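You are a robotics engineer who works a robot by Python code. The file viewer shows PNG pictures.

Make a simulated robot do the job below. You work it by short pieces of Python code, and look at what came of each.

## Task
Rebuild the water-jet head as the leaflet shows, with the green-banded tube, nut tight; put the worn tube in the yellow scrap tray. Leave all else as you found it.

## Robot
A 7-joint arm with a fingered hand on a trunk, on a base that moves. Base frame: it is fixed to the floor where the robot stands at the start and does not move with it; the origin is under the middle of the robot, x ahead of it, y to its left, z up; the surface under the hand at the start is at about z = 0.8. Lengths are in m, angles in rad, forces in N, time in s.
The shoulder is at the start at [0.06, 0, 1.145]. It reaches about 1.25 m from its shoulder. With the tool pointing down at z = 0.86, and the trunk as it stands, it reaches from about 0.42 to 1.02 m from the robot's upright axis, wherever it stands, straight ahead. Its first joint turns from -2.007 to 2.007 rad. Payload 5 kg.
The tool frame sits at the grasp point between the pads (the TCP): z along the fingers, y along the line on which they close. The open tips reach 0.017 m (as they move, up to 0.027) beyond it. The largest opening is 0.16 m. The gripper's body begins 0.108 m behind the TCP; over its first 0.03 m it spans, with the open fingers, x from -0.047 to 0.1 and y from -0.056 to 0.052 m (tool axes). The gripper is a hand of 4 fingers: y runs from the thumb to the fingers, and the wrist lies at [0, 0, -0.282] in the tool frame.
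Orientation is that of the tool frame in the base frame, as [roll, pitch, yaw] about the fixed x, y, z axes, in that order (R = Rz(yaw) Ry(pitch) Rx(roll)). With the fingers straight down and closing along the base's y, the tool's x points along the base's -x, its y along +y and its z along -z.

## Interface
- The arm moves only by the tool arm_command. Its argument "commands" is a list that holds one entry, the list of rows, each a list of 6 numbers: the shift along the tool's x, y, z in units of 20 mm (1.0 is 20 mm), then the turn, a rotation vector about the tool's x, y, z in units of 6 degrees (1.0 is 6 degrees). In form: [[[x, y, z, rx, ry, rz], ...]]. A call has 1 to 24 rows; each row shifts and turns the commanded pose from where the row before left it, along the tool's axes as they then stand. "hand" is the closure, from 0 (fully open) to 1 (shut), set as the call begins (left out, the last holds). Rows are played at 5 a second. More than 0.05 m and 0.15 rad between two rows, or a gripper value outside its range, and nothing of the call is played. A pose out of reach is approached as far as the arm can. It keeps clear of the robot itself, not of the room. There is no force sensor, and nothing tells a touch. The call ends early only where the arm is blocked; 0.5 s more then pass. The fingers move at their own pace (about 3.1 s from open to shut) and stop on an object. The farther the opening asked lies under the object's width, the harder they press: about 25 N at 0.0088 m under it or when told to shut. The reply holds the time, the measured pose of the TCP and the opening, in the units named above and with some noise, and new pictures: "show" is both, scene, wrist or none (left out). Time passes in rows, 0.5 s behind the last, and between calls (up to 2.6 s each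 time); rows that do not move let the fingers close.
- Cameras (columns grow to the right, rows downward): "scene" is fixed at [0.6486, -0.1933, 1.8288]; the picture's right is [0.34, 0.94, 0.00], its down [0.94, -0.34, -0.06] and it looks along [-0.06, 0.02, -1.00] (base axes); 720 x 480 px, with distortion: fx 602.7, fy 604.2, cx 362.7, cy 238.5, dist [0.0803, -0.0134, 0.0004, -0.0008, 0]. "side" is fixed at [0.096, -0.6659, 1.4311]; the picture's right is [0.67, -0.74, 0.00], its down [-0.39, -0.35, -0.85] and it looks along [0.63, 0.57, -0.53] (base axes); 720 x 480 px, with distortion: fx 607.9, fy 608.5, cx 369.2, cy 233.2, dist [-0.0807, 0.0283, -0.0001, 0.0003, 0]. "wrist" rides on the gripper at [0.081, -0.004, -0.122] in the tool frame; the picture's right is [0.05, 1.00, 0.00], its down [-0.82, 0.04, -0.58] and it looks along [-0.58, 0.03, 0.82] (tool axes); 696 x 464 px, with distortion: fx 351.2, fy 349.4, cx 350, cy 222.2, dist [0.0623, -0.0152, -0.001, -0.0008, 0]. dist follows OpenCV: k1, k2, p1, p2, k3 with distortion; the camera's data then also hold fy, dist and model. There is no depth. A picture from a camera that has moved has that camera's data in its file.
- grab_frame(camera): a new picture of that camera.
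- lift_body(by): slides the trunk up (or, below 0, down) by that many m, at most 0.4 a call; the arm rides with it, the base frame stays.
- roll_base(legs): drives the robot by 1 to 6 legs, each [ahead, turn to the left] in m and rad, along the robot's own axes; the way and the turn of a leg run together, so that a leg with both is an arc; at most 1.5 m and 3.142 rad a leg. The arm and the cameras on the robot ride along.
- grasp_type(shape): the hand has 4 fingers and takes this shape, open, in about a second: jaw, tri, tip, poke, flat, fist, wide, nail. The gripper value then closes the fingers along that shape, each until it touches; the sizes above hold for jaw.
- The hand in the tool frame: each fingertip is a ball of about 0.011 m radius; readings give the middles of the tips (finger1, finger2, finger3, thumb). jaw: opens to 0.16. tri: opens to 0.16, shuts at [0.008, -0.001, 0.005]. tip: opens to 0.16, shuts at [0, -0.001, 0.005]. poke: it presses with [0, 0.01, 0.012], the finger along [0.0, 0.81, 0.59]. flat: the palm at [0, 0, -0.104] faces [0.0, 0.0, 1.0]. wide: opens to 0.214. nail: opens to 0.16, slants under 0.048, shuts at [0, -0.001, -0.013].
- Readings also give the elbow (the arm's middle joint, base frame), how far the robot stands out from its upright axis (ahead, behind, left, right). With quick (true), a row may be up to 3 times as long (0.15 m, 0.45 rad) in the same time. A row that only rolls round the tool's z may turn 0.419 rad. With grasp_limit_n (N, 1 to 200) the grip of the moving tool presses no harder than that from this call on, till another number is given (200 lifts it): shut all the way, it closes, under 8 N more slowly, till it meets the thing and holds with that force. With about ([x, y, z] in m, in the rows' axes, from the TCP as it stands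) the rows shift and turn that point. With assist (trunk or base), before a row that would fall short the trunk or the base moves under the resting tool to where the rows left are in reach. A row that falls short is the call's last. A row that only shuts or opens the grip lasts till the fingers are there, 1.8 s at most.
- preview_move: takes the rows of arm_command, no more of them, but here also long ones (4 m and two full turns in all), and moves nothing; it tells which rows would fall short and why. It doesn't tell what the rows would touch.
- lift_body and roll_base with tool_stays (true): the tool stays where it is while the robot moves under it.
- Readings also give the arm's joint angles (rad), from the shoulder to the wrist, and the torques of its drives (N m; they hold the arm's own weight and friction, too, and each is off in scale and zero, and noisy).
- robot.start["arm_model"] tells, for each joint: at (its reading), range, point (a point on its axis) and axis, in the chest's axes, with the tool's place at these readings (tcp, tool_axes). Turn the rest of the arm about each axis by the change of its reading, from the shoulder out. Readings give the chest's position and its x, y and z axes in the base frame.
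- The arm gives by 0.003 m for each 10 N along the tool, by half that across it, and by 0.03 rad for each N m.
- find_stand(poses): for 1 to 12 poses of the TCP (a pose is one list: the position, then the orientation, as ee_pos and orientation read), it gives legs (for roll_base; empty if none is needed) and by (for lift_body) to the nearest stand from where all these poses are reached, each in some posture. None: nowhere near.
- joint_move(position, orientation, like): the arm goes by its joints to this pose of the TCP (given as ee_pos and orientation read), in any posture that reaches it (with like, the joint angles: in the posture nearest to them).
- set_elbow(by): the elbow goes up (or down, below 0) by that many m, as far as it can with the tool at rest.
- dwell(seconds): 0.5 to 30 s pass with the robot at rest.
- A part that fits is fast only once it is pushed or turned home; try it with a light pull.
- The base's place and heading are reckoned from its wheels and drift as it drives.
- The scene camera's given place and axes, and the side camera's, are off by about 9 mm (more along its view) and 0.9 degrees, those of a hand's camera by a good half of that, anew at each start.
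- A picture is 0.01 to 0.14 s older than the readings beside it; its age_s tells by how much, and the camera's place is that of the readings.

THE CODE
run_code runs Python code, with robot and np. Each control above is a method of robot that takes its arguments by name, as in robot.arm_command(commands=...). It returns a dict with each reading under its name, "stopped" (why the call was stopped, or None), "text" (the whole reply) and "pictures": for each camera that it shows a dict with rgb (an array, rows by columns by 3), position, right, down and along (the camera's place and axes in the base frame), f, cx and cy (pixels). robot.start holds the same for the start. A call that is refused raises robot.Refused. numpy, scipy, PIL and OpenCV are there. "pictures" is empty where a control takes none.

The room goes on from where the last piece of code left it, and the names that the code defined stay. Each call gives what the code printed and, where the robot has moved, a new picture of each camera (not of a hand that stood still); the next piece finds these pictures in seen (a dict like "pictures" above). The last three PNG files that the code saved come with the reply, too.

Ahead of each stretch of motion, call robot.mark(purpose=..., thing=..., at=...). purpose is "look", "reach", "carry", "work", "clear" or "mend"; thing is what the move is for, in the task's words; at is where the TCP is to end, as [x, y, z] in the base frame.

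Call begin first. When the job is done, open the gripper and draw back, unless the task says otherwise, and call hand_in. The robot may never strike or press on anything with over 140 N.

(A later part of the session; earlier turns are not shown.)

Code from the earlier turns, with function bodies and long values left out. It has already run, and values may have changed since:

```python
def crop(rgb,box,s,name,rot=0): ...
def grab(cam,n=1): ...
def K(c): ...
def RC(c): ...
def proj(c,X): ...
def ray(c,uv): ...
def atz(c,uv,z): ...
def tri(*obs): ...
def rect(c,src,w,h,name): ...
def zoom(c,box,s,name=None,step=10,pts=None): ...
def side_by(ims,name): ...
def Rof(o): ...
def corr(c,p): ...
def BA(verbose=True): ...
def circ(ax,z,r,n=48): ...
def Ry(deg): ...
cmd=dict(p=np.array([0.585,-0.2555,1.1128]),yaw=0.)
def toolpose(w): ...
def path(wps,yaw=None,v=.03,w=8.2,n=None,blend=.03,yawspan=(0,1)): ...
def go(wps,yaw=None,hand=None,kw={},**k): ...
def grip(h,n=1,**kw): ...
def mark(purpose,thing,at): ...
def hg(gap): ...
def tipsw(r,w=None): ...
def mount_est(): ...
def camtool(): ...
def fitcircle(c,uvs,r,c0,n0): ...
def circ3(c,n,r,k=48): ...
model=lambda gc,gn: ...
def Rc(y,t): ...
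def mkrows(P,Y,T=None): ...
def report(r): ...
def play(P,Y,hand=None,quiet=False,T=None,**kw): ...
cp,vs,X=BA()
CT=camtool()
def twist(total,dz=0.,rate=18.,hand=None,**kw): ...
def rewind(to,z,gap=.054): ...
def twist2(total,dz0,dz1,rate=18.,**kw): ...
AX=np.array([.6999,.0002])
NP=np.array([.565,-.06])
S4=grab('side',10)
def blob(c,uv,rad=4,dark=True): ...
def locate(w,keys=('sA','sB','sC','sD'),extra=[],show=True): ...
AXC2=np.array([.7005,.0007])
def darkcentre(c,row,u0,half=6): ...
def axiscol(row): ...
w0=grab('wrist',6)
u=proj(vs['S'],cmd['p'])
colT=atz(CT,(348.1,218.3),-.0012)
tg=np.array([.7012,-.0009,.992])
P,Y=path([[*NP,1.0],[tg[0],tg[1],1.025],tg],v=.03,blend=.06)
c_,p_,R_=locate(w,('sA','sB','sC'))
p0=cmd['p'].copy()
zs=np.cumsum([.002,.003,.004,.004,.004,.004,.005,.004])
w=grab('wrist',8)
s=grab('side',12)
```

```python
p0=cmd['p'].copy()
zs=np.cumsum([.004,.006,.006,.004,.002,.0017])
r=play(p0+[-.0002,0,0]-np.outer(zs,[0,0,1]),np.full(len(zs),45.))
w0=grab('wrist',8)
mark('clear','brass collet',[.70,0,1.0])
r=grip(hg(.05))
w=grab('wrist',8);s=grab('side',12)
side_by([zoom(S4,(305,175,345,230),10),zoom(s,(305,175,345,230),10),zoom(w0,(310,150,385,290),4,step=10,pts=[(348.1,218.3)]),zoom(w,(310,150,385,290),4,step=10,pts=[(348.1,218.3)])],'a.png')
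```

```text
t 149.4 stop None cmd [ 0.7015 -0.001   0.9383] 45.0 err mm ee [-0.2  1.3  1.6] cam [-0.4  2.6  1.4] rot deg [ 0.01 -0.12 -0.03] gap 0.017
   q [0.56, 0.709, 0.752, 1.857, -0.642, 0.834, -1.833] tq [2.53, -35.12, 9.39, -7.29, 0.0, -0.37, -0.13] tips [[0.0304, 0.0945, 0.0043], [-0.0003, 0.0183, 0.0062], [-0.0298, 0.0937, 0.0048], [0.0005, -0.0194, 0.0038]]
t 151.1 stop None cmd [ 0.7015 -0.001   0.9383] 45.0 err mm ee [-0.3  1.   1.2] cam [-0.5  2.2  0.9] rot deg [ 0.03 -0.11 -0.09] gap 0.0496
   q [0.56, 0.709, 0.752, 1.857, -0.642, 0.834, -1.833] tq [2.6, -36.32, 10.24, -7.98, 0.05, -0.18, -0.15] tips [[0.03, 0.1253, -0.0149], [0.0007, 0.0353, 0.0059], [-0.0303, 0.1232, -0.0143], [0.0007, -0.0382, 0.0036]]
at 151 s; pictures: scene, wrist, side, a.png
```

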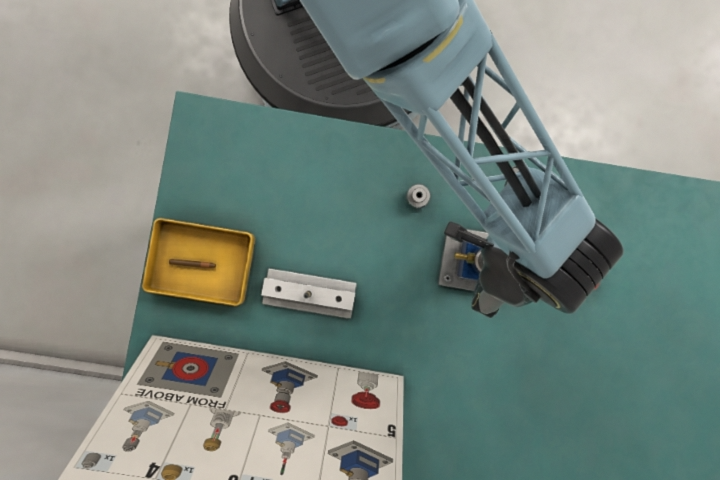

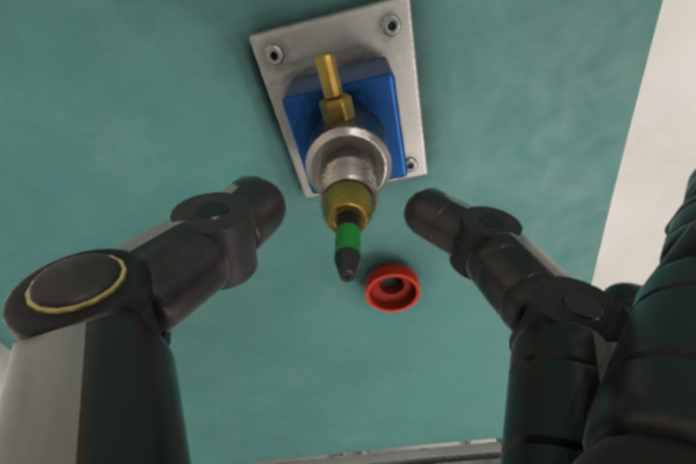

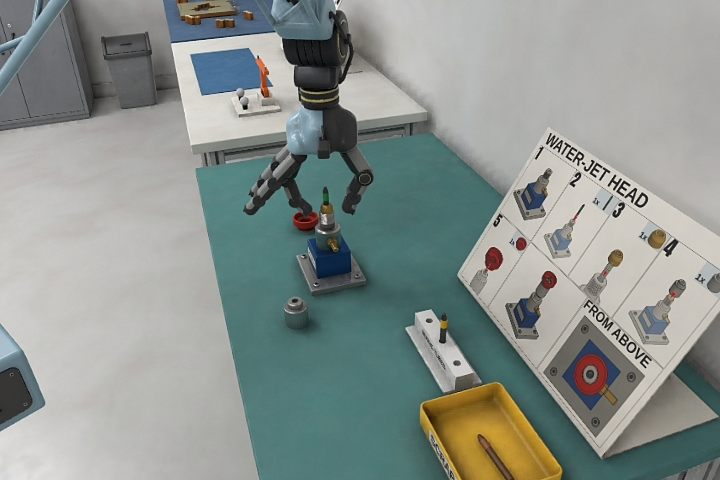

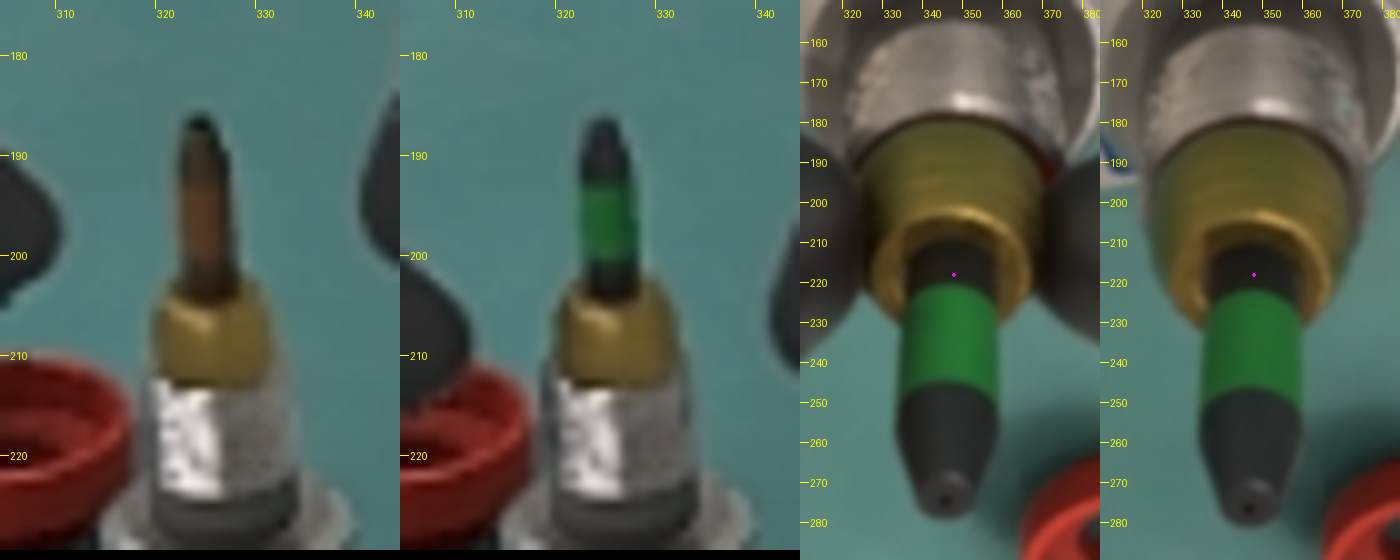

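```python
mark('reach','nut',[*NP,.8255])
P,Y=path([[*cmd['p'][:2],1.025],[*NP,1.0],[*NP,.8255]],yaw=70,v=.035,blend=.055,yawspan=(.15,.8))
print(P.round(3)[:7])
r=play(P,Y)
w=grab('wrist',6);s=grab('side',8);u=proj(vs['S'],cmd['p'])
hole=blob(w,(344,244),13);print(hole,atz(CT,hole,-.0175))
side_by([zoom(s,(u[0]-35,u[1]-30,u[0]+35,u[1]+40),9),zoom(w,(280,130,410,285),5,pts=[(344.3,245)])],'a.png')
```

```text
[[ 0.702 -0.001  0.95 ]
 [ 0.702 -0.001  0.972]
 [ 0.696 -0.003  1.005]
 [ 0.668 -0.015  1.017]
 [ 0.637 -0.029  1.013]
 [ 0.607 -0.042  1.007]
 [ 0.58  -0.054  0.991]]
t 154.1 stop None cmd [ 0.565  -0.06    0.8255] 70.0 err mm ee [-0.4  0.7  0.1] cam [-0.5  2.5  1.3] rot deg [ 0.09 -0.03 -0.06] gap 0.0499
   q [0.677, 0.73, 0.661, 2.211, -0.963, 0.52, -2.047] tq [2.4, -33.76, 8.14, -2.71, 0.08, -0.19, -0.07] tips [[0.0304, 0.1244, -0.0139], [0.0007, 0.0353, 0.0059], [-0.0297, 0.1244, -0.015], [0.0007, -0.0382, 0.0036]]
[343.1460474 239.8989428] [ 0.0016366  -0.00088972 -0.0175    ]
at 154 s; pictures: scene, wrist, side, a.png
```

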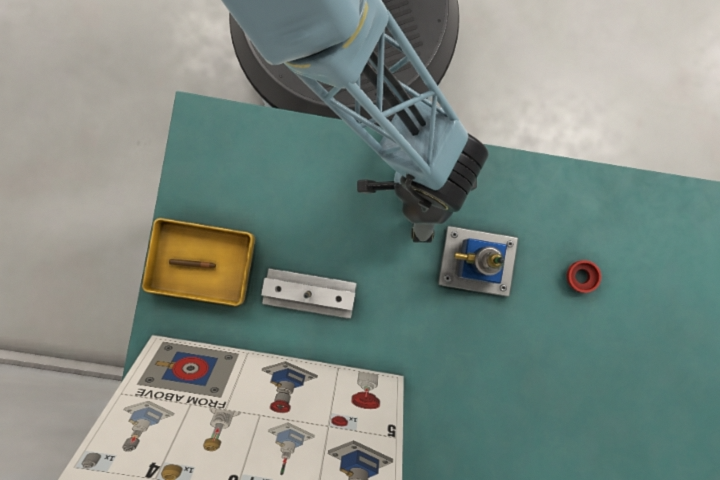

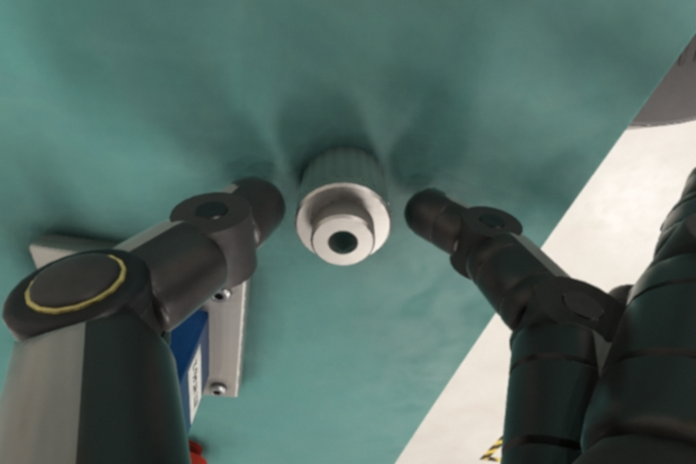

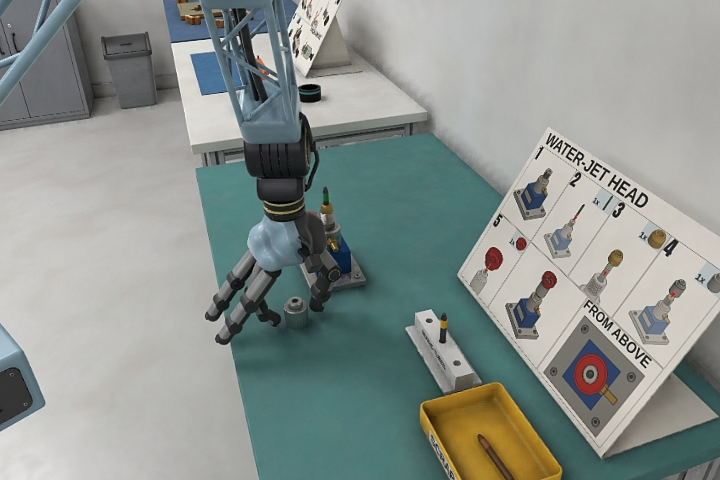

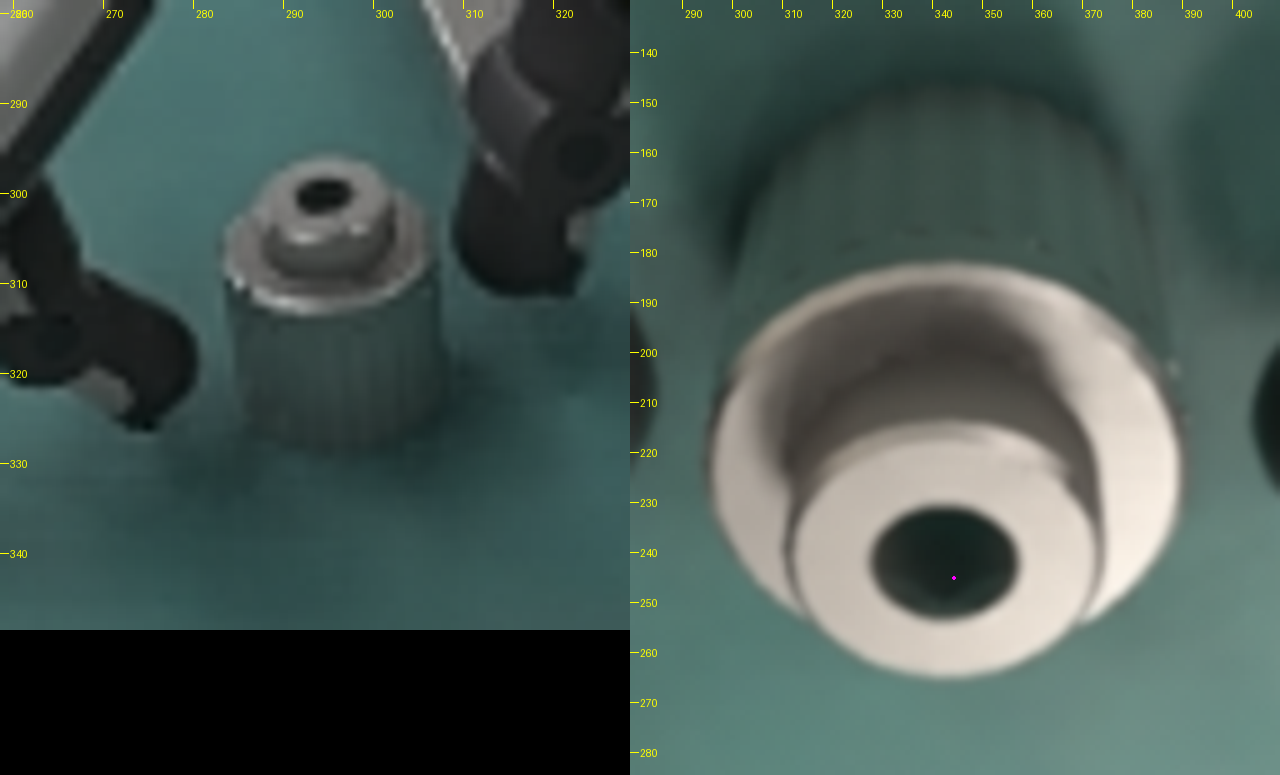

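```python
p1=cmd['p']+Ry(70)@np.array([.001,-.0003,0])
r=play(np.array([p1]),np.array([70.]),hand=hg(.043),quiet=True)
r=grip(1.0,n=3,grasp_limit_n=200)
w0=grab('wrist',6)
mark('carry','nut',[.70,0,.946])
tg=np.array([.7007,-.0008,1.007])
P,Y=path([[*NP,1.012],[tg[0],tg[1],1.035],tg],yaw=102,v=.033,blend=.06,yawspan=(.15,.85));print(P.round(3)[-6:])
r=play(P,Y)
w=grab('wrist',8);s=grab('side',12)
c_,p_,R_=locate(w,('sA','sB','sD'));print('axis in tool',R_.T@(np.r_[AX,.974]-p_))
side_by([zoom(s,(295,145,360,235),9),zoom(w0,(285,120,405,280),4,pts=[(344.3,245)]),zoom(w,(285,80,405,280),4,pts=[(344.3,245)])],'a.png')
```

```text
t 156.0 stop None cmd [ 0.5649 -0.061   0.8255] 70.0 err mm ee [ 0.1 -0.6  0.3] cam [ 0.2  1.  -0. ] rot deg [ 0.03 -0.08 -0.03] gap 0.0326
   q [0.679, 0.728, 0.66, 2.211, -0.965, 0.518, -2.049] tq [2.46, -33.03, 8.45, -3.46, 0.04, -0.09, -0.13] tips [[0.0301, 0.1102, -0.003], [0.0003, 0.0256, 0.0058], [-0.03, 0.108, -0.0012], [-0.0004, -0.0284, 0.0025]]
[[ 0.606 -0.042  1.018]
 [ 0.634 -0.03   1.024]
 [ 0.661 -0.018  1.028]
 [ 0.689 -0.006  1.029]
 [ 0.701 -0.001  1.017]
 [ 0.701 -0.001  1.007]]
t 159.1 stop None cmd [ 0.7007 -0.0008  1.007 ] 102.0 err mm ee [-0.3  0.5 -0.8] cam [ 0.   1.3 -0.7] rot deg [-0.13 -0.15  0.03] gap 0.0326
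   q [0.744, 0.74, 1.047, 1.827, -0.754, 1.03, -2.738] tq [2.08, -34.36, 12.98, -7.97, -0.08, -0.14, -0.13] tips [[0.0305, 0.0941, 0.0053], [0.0003, 0.0256, 0.0058], [-0.0303, 0.0958, 0.0039], [-0.0004, -0.0284, 0.0025]]
tool [ 0.7009 -0.0004  1.0062] minus cmd [ 0.2  0.4 -0.8] res [array([ 0.1, -0.1]), array([-0.1,  0. ]), array([-0., -0.])]
axis in tool [-0.00093561  0.00089299  0.03224381]
at 159 s; pictures: scene, wrist, side, a.png
```

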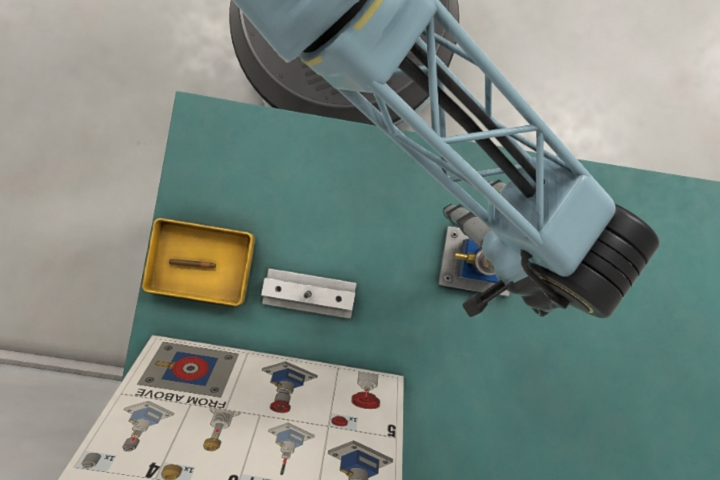

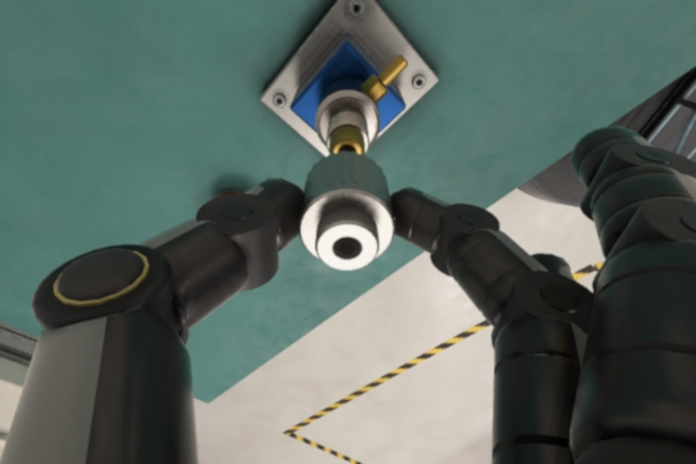

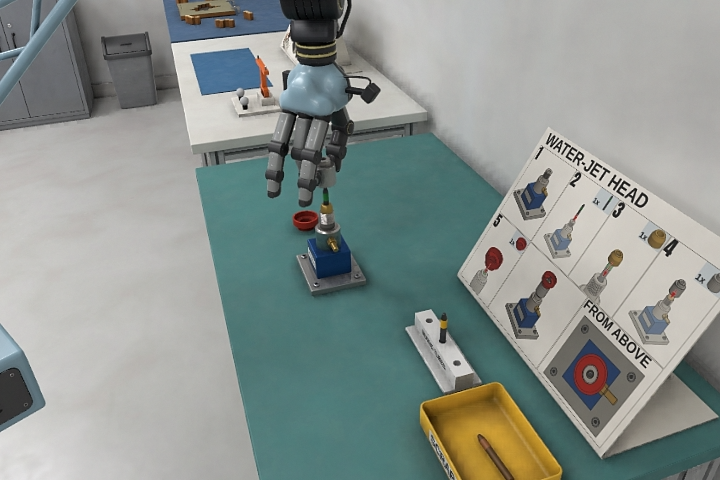

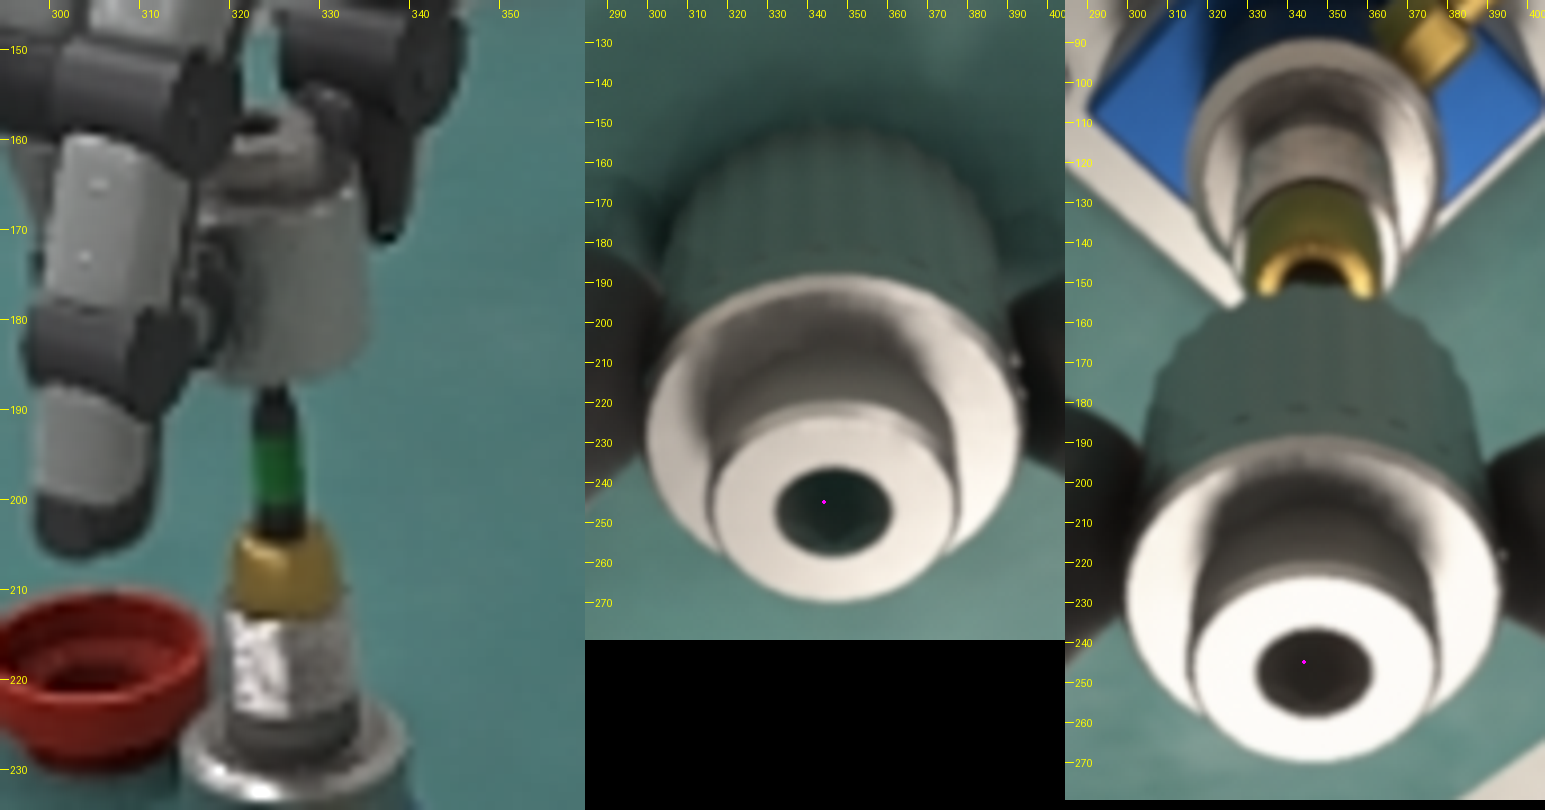

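```python
p0=cmd['p']+[-.0008,.0005,0]
zs=np.cumsum([.003,.006,.008,.008,.007,.006,.005,.004,.003])
r=play(p0-np.outer(zs,[0,0,1]),np.full(len(zs),cmd['yaw']))
w=grab('wrist',8);s=grab('side',12)
c_,p_,R_=locate(w,('sA','sB','sD'));print('axis in tool',R_.T@(np.r_[AX,.9275]-p_))
side_by([zoom(s,(295,165,360,245),9),zoom(w,(285,100,405,280),5,pts=[(346.7,247.5)])],'a.png')
```

```text
t 161.4 stop None cmd [ 0.6999 -0.0003  0.957 ] 102.0 err mm ee [-0.7 -0.4  0.4] cam [-0.7  1.7  0.9] rot deg [-0.13 -0.22  0.01] gap 0.0326
   q [0.707, 0.789, 0.986, 1.857, -0.813, 0.958, -2.697] tq [2.52, -36.0, 12.89, -7.89, -0.04, -0.18, -0.11] tips [[0.0305, 0.0941, 0.0053], [0.0003, 0.0256, 0.0058], [-0.0303, 0.0958, 0.0039], [-0.0004, -0.0284, 0.0025]]
tool [0.6992 0.     0.9572] minus cmd [-0.7  0.3  0.2] res [array([ 0.2, -0.1]), array([-0.1,  0.1]), array([ 0. , -0.1])]
axis in tool [-0.0001451  -0.00065644  0.02968738]
at 161 s; pictures: scene, wrist, side, a.png
```

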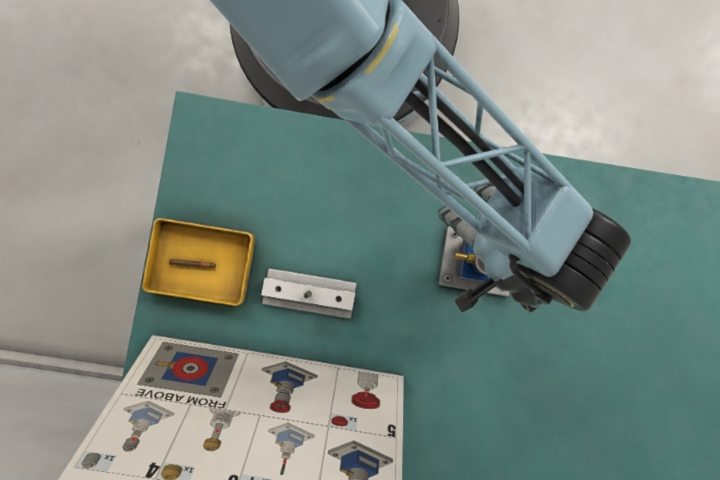

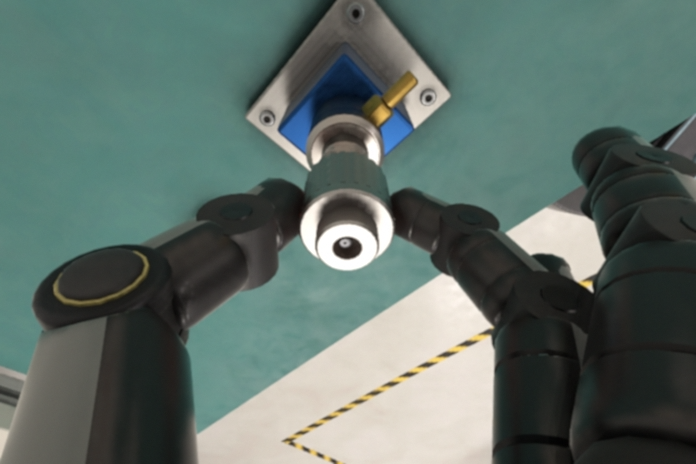

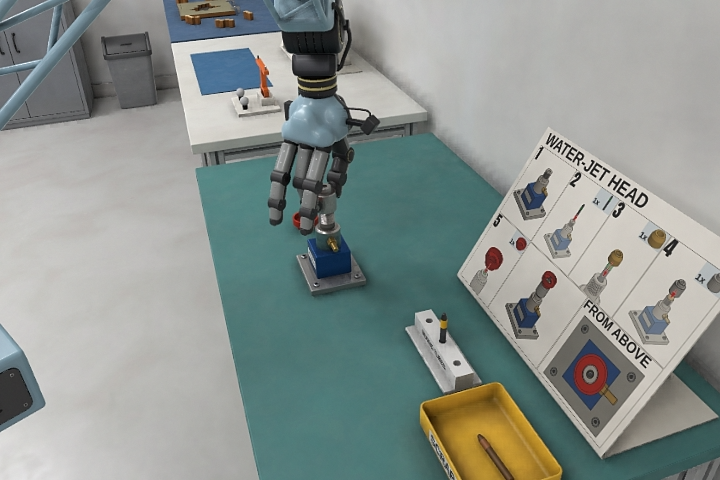

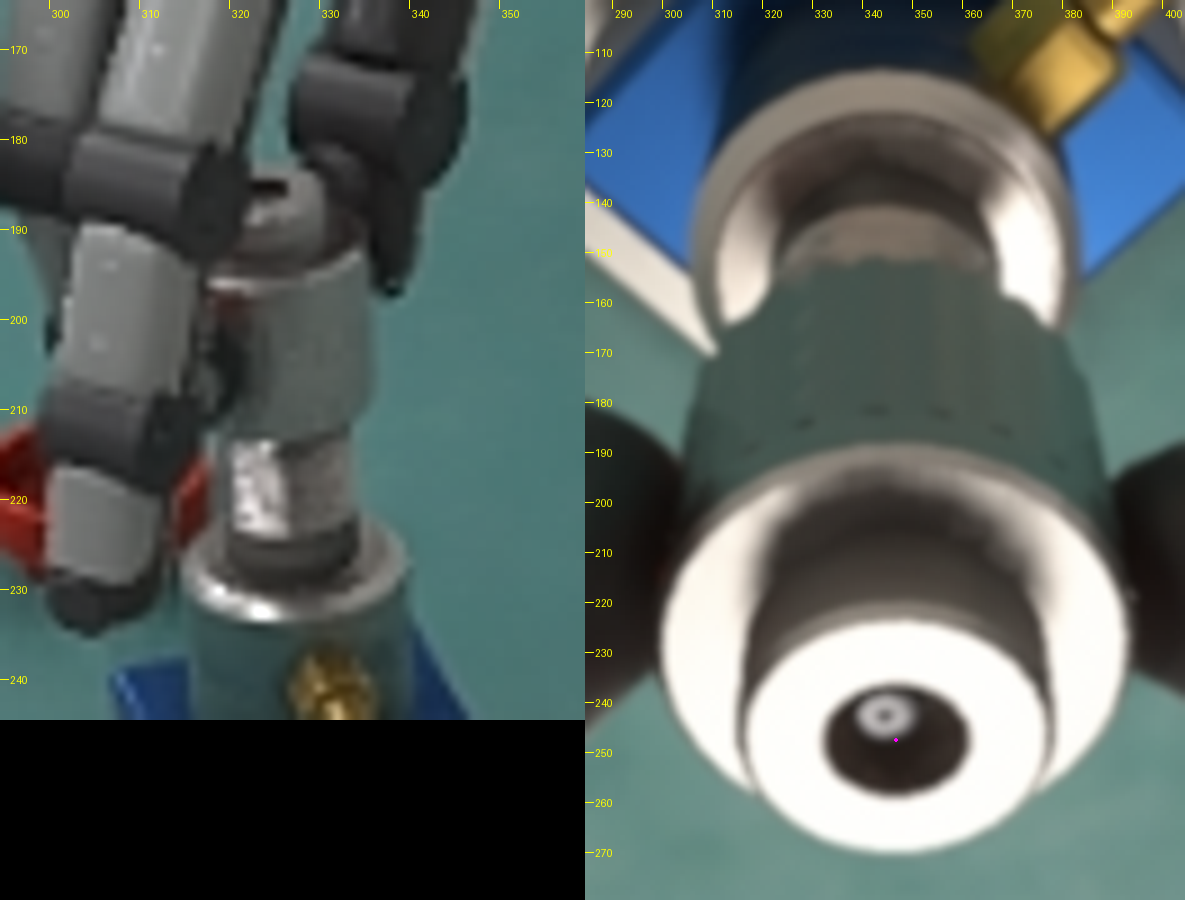

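```python
mark('work','nut',[.7003,-.0003,.938])
p0=cmd['p']+[.0006,.0001,0]
zs=np.cumsum([.001,.002,.003,.003,.002,.002,.0015])
r=play(p0-np.outer(zs,[0,0,1]),np.full(len(zs),cmd['yaw']))
w=grab('wrist',8);s=grab('side',12)
c_,p_,R_=locate(w,('sA','sB','sD'));print('axis in tool',R_.T@(np.r_[AX,.9275]-p_))
side_by([zoom(s,(295,165,360,245),9),zoom(w,(285,110,405,290),5,pts=[(346.7,247.5)])],'a.png')
```

```text
t 163.1 stop None cmd [ 0.7005 -0.0002  0.9425] 102.0 err mm ee [0.2 0.2 1.3] cam [0.2 0.5 1.3] rot deg [-0.17 -0.17  0.  ] gap 0.0326
   q [0.693, 0.806, 0.967, 1.857, -0.829, 0.942, -2.686] tq [-0.02, -35.53, 13.88, -5.2, 0.69, -0.61, -0.15] tips [[0.0305, 0.0941, 0.0053], [0.0003, 0.0256, 0.0058], [-0.0303, 0.0958, 0.0039], [-0.0004, -0.0284, 0.0025]]
tool [ 0.7003 -0.0003  0.943 ] minus cmd [-0.2 -0.1  0.5] res [array([ 0.2, -0.1]), array([-0.3,  0.2]), array([ 0.1, -0.2])]
axis in tool [-0.00068122  0.00034285  0.01550483]
at 163 s; pictures: scene, wrist, side, a.png
```

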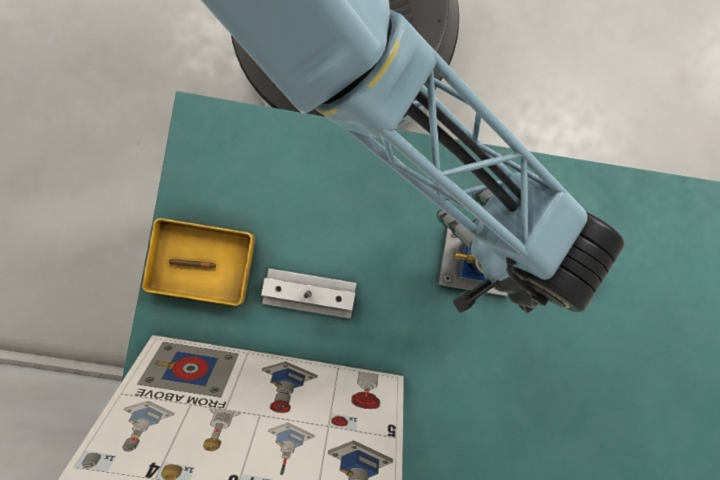

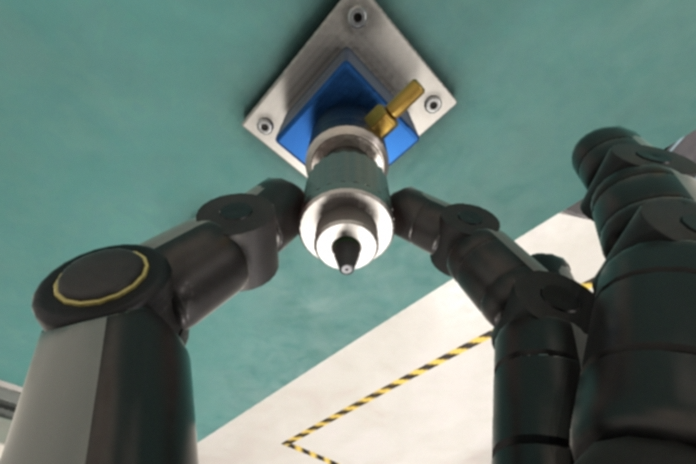

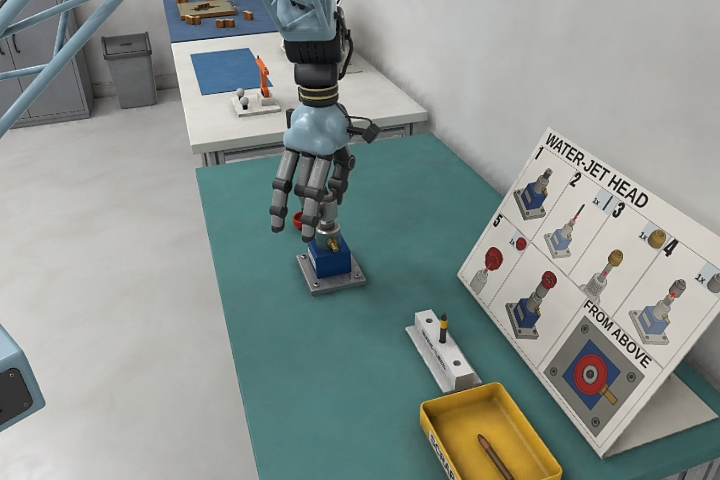

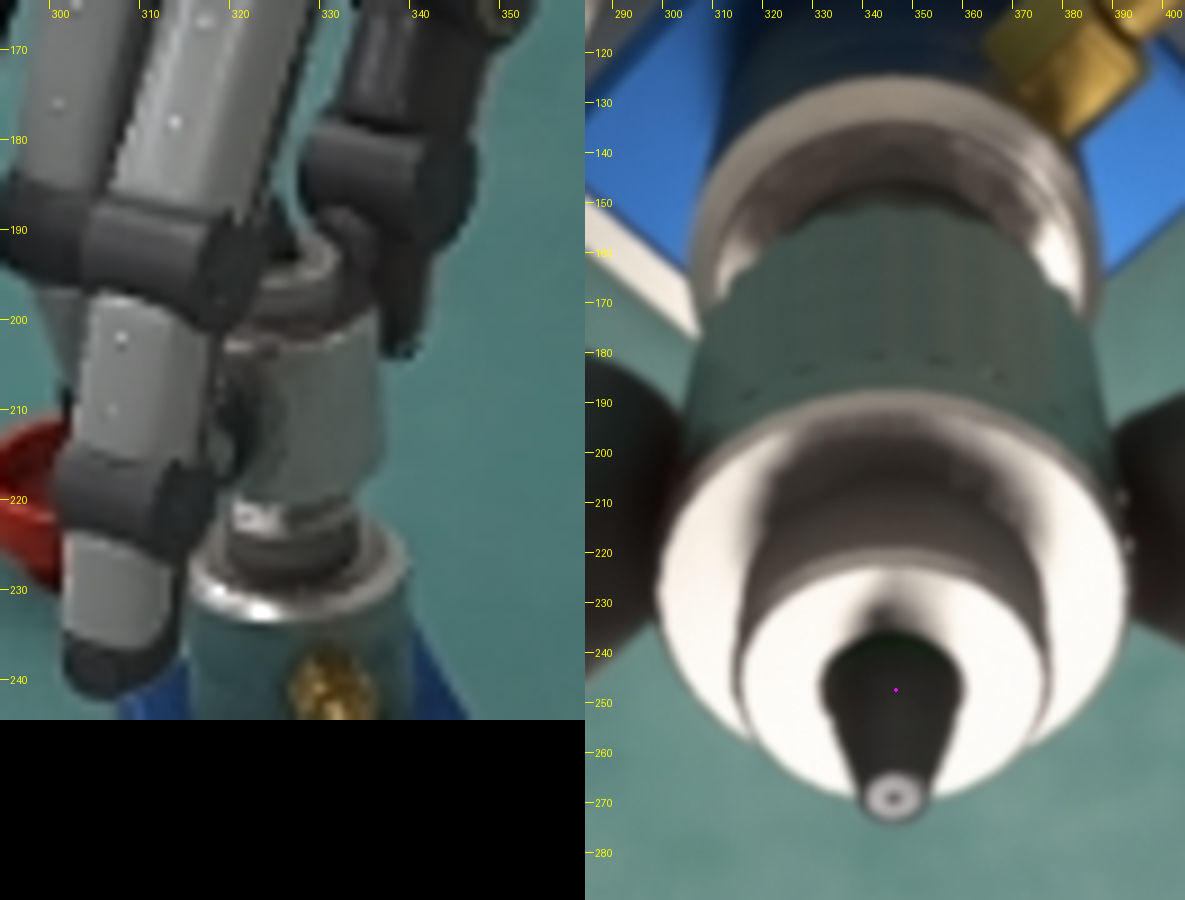

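```python
def screw(total,dz0,dz1,rate=18.,xy=None,**kw):
    sg=np.sign(total);a=abs(total)
    n=int(np.ceil((a-42)/rate));st=np.r_[8,13,np.full(n,(a-42)/n),13,8]
    Y=cmd['yaw']+sg*np.cumsum(st);P=np.tile(cmd['p'],(len(Y),1))
    if xy is not None:P[:,:2]=xy
    P[:,2]+=dz0;P[-1,2]+=dz1
    return play(P,Y,**kw)
w0=w
r=screw(-357,-.0018,-.0005,xy=[.7000,-.0008])
w=grab('wrist',8)
side_by([zoom(w0,(285,120,405,295),6),zoom(w,(285,120,405,295),6)],'a.png')
```

```text
t 167.9 stop None cmd [ 0.7    -0.0008  0.9402] -255.0 err mm ee [0.7 0.9 1.9] cam [ 0.  -0.1  2.9] rot deg [-0.33  0.04 -0.22] gap 0.0326
   q [-0.407, 0.63, -0.532, 1.857, 0.436, 0.771, 2.524] tq [1.4, -35.41, -1.56, -7.34, 0.26, 0.94, -0.21] tips [[0.0305, 0.0941, 0.0053], [0.0003, 0.0256, 0.0058], [-0.0303, 0.0958, 0.0039], [-0.0004, -0.0284, 0.0025]]
at 168 s; pictures: scene, wrist, side, a.png
```

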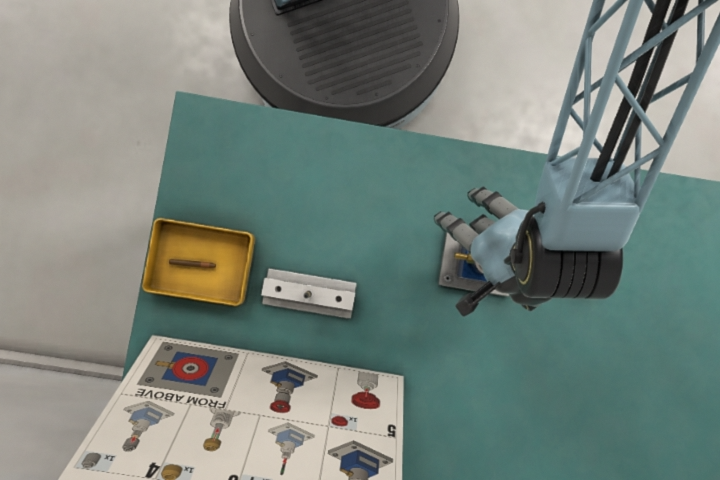

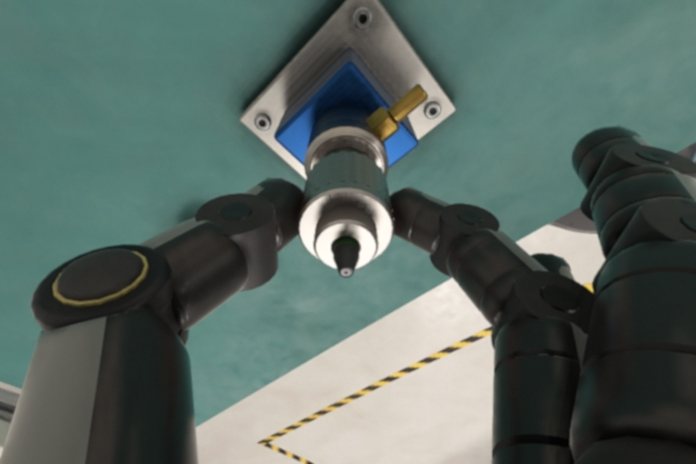

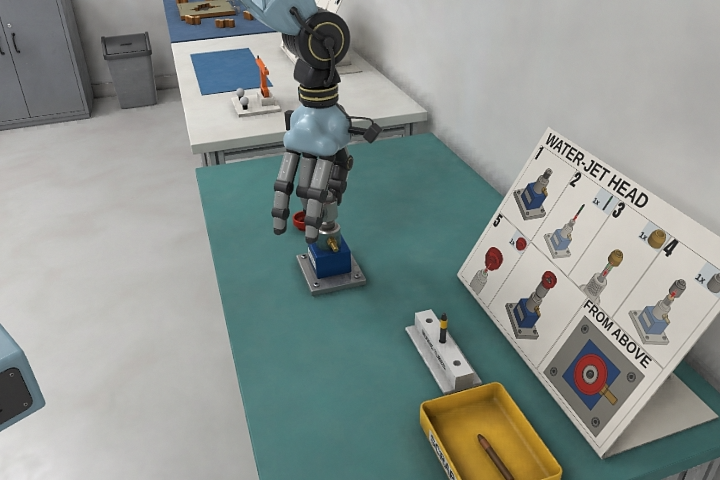

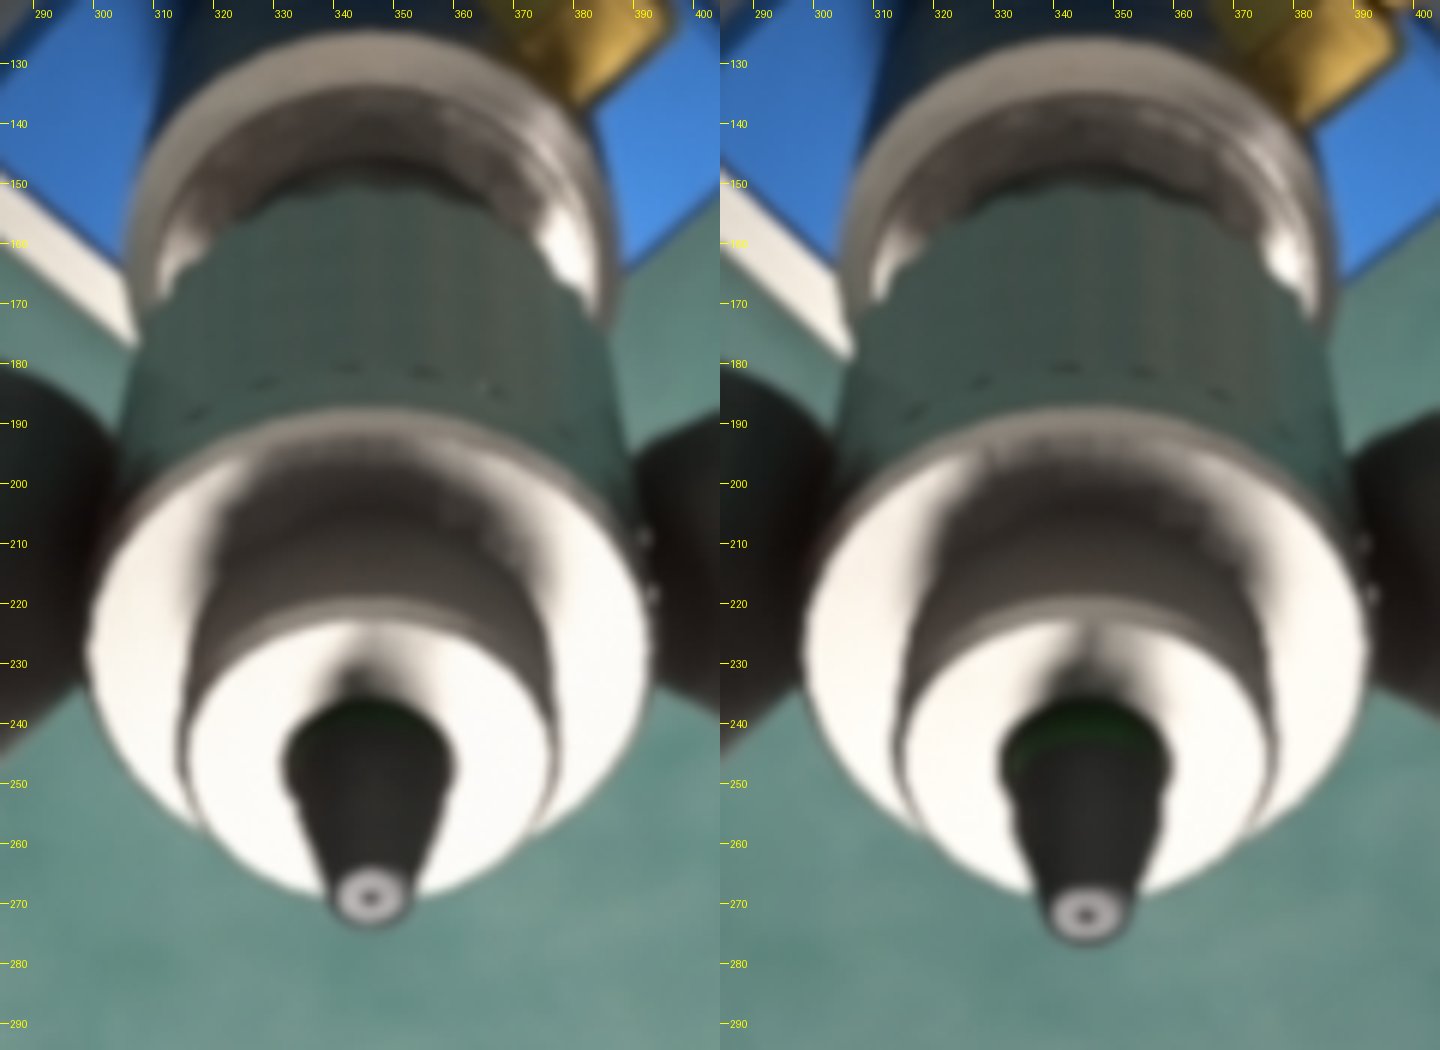

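```python
r=rewind(103,.9405)
r=grip(1.0,n=2)
w0=grab('wrist',8)
r=screw(-360,-.001,-.0005)
w=grab('wrist',8)
side_by([zoom(w0,(285,120,405,295),6),zoom(w,(285,120,405,295),6)],'a.png')
```

```text
t 173.3 stop None cmd [ 0.7    -0.0008  0.9405] 103.0 err mm ee [-1.1  0.8  1.3] cam [0.2 1.6 0.9] rot deg [-0.11 -0.    0.41] gap 0.0529
   q [0.693, 0.808, 0.967, 1.861, -0.833, 0.939, -2.707] tq [2.06, -36.39, 12.18, -6.95, 0.12, -0.09, -0.09] tips [[0.0299, 0.1252, -0.0151], [0.0, 0.0369, 0.0061], [-0.0301, 0.1241, -0.0148], [-0.0005, -0.0395, 0.0041]]
t 175.2 stop None cmd [ 0.7    -0.0008  0.9405] 103.0 err mm ee [-0.1  0.8  0.1] cam [0.3 2.1 0. ] rot deg [-0.12 -0.03  0.08] gap 0.0333
   q [0.693, 0.81, 0.965, 1.859, -0.831, 0.939, -2.704] tq [3.9, -37.3, 12.03, -7.41, -0.26, 0.6, -0.16] tips [[0.0302, 0.1064, -0.0023], [0.0001, 0.0257, 0.0052], [-0.0304, 0.1061, -0.0013], [-0.0004, -0.0281, 0.0034]]
t 180.0 stop None cmd [ 0.7    -0.0008  0.939 ] -257.0 err mm ee [1.  1.5 1.3] cam [1.  1.8 1.1] rot deg [ 0.11 -0.06 -0.2 ] gap 0.0332
   q [-0.41, 0.637, -0.541, 1.861, 0.459, 0.77, 2.539] tq [3.62, -37.7, -4.92, -8.39, -0.46, 0.11, -0.19] tips [[0.0301, 0.0946, 0.0051], [0.0001, 0.0257, 0.0052], [-0.0306, 0.0949, 0.0041], [-0.0004, -0.0281, 0.0034]]
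at 180 s; pictures: scene, wrist, side, a.png
```

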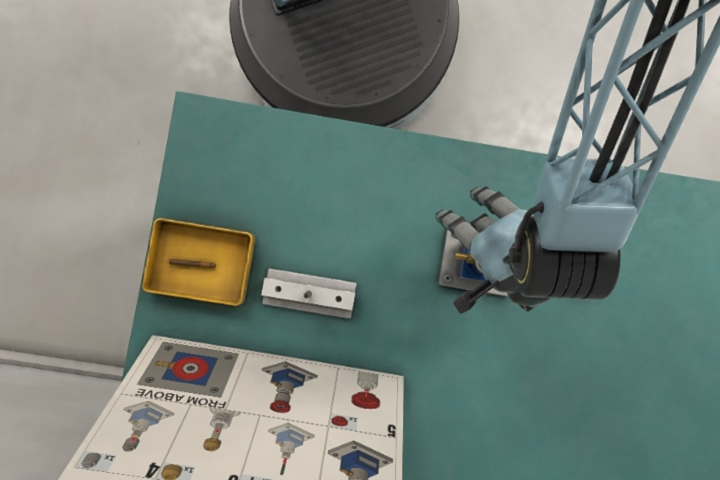

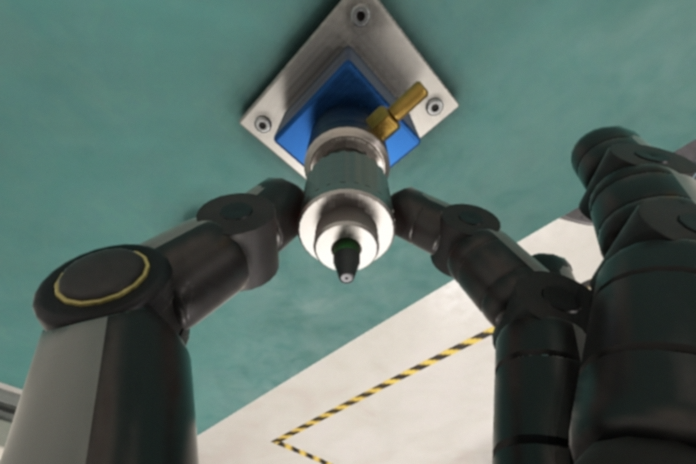

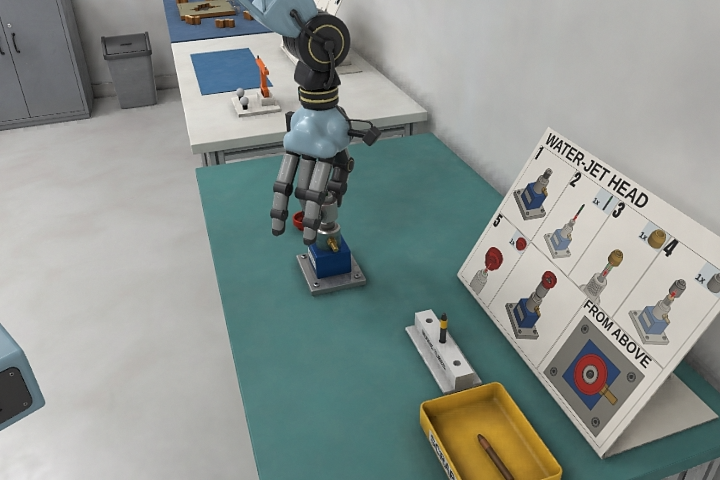

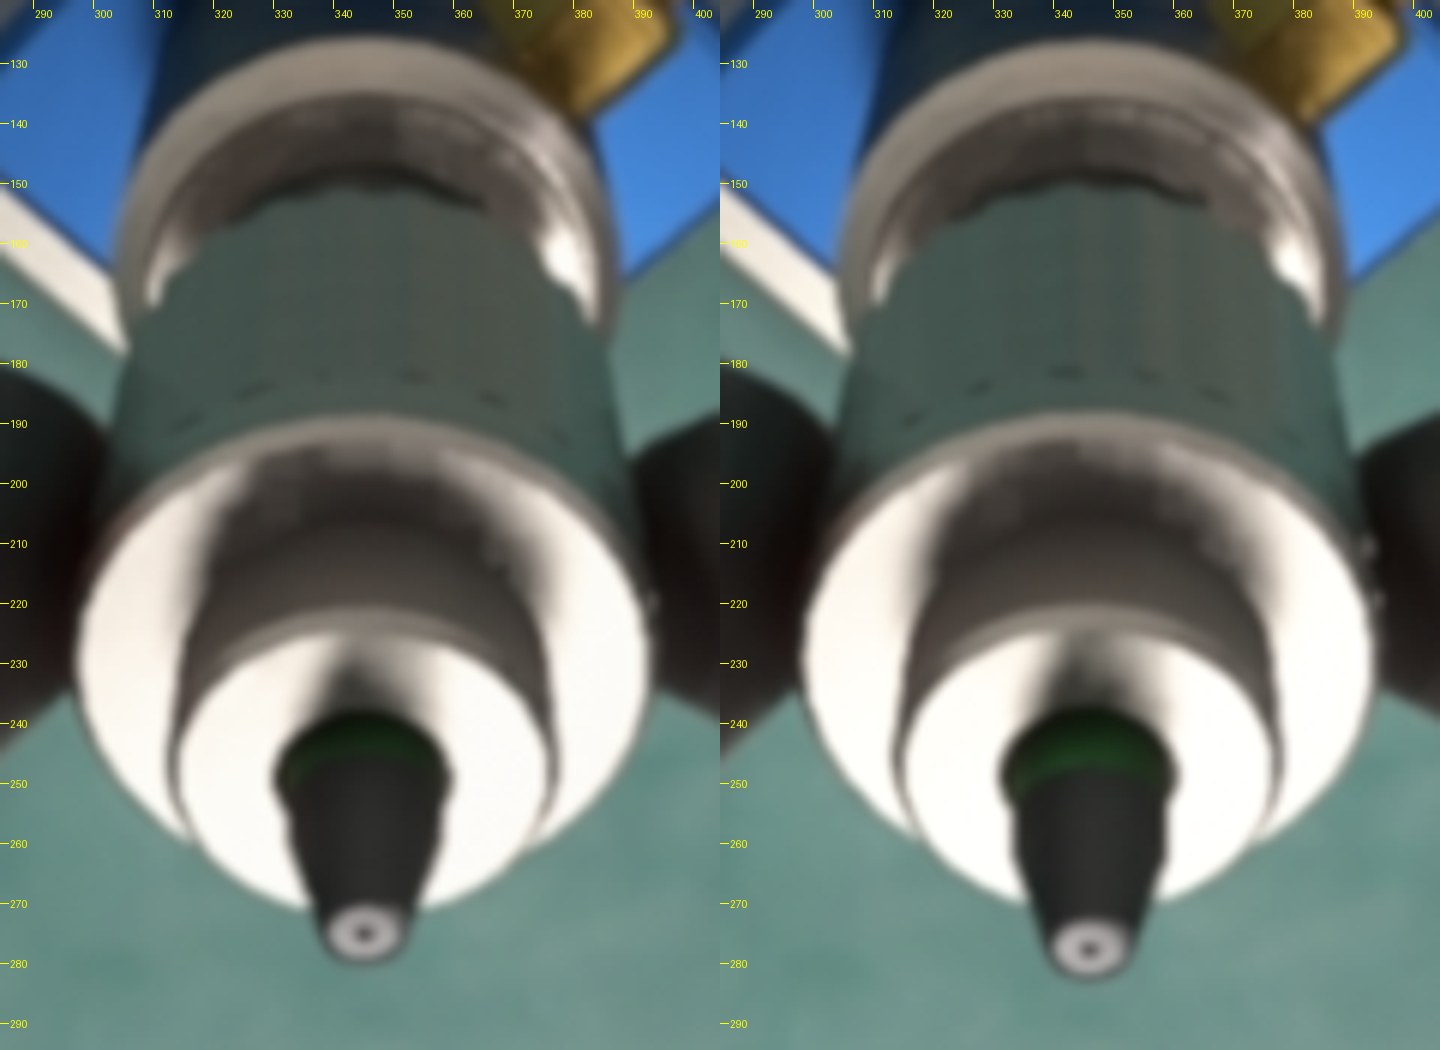

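```python
r=rewind(108,.9385)
r=grip(1.0,n=2)
w0=grab('wrist',8)
r=screw(-240,-.0008,-.0003,rate=16)
w=grab('wrist',8)
side_by([zoom(w0,(285,120,405,295),6),zoom(w,(285,120,405,295),6)],'a.png')
```

```text
t 185.3 stop None cmd [ 0.7    -0.0008  0.9385] 108.0 err mm ee [0.1 2.  2. ] cam [-0.1  0.8  0.8] rot deg [-0.07 -0.06  0.54] gap 0.0554
   q [0.707, 0.827, 0.99, 1.861, -0.859, 0.951, -2.779] tq [2.78, -35.33, 12.59, -6.77, 0.0, 0.0, 0.05] tips [[0.0304, 0.1247, -0.0154], [0.0001, 0.0377, 0.0061], [-0.0298, 0.1248, -0.0151], [0.0006, -0.0405, 0.004]]
t 187.4 stop None cmd [ 0.7    -0.0008  0.9385] 108.0 err mm ee [ 0.2  1.3 -0.2] cam [-1.   1.8 -0.3] rot deg [-0.13  0.02  0.07] gap 0.0332
   q [0.705, 0.827, 0.988, 1.861, -0.859, 0.951, -2.773] tq [2.22, -36.98, 13.01, -7.09, 0.06, 0.07, -0.19] tips [[0.0297, 0.1089, -0.0017], [0.0011, 0.026, 0.0051], [-0.0301, 0.1077, -0.0009], [0.0002, -0.0279, 0.0037]]
t 191.2 stop None cmd [ 0.7    -0.0008  0.9374] -132.0 err mm ee [-0.8  1.4 -0.6] cam [-0.9  1.5  0.6] rot deg [-0.31 -0.18  0.04] gap 0.0331
   q [-0.009, 0.571, -0.009, 1.861, 0.002, 0.707, 0.735] tq [3.1, -37.18, 2.92, -9.34, 0.41, -0.33, -0.17] tips [[0.0296, 0.0944, 0.0035], [0.0011, 0.026, 0.0051], [-0.0306, 0.108, -0.0005], [0.0002, -0.0279, 0.0037]]
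at 191 s; pictures: scene, wrist, side, a.png
```

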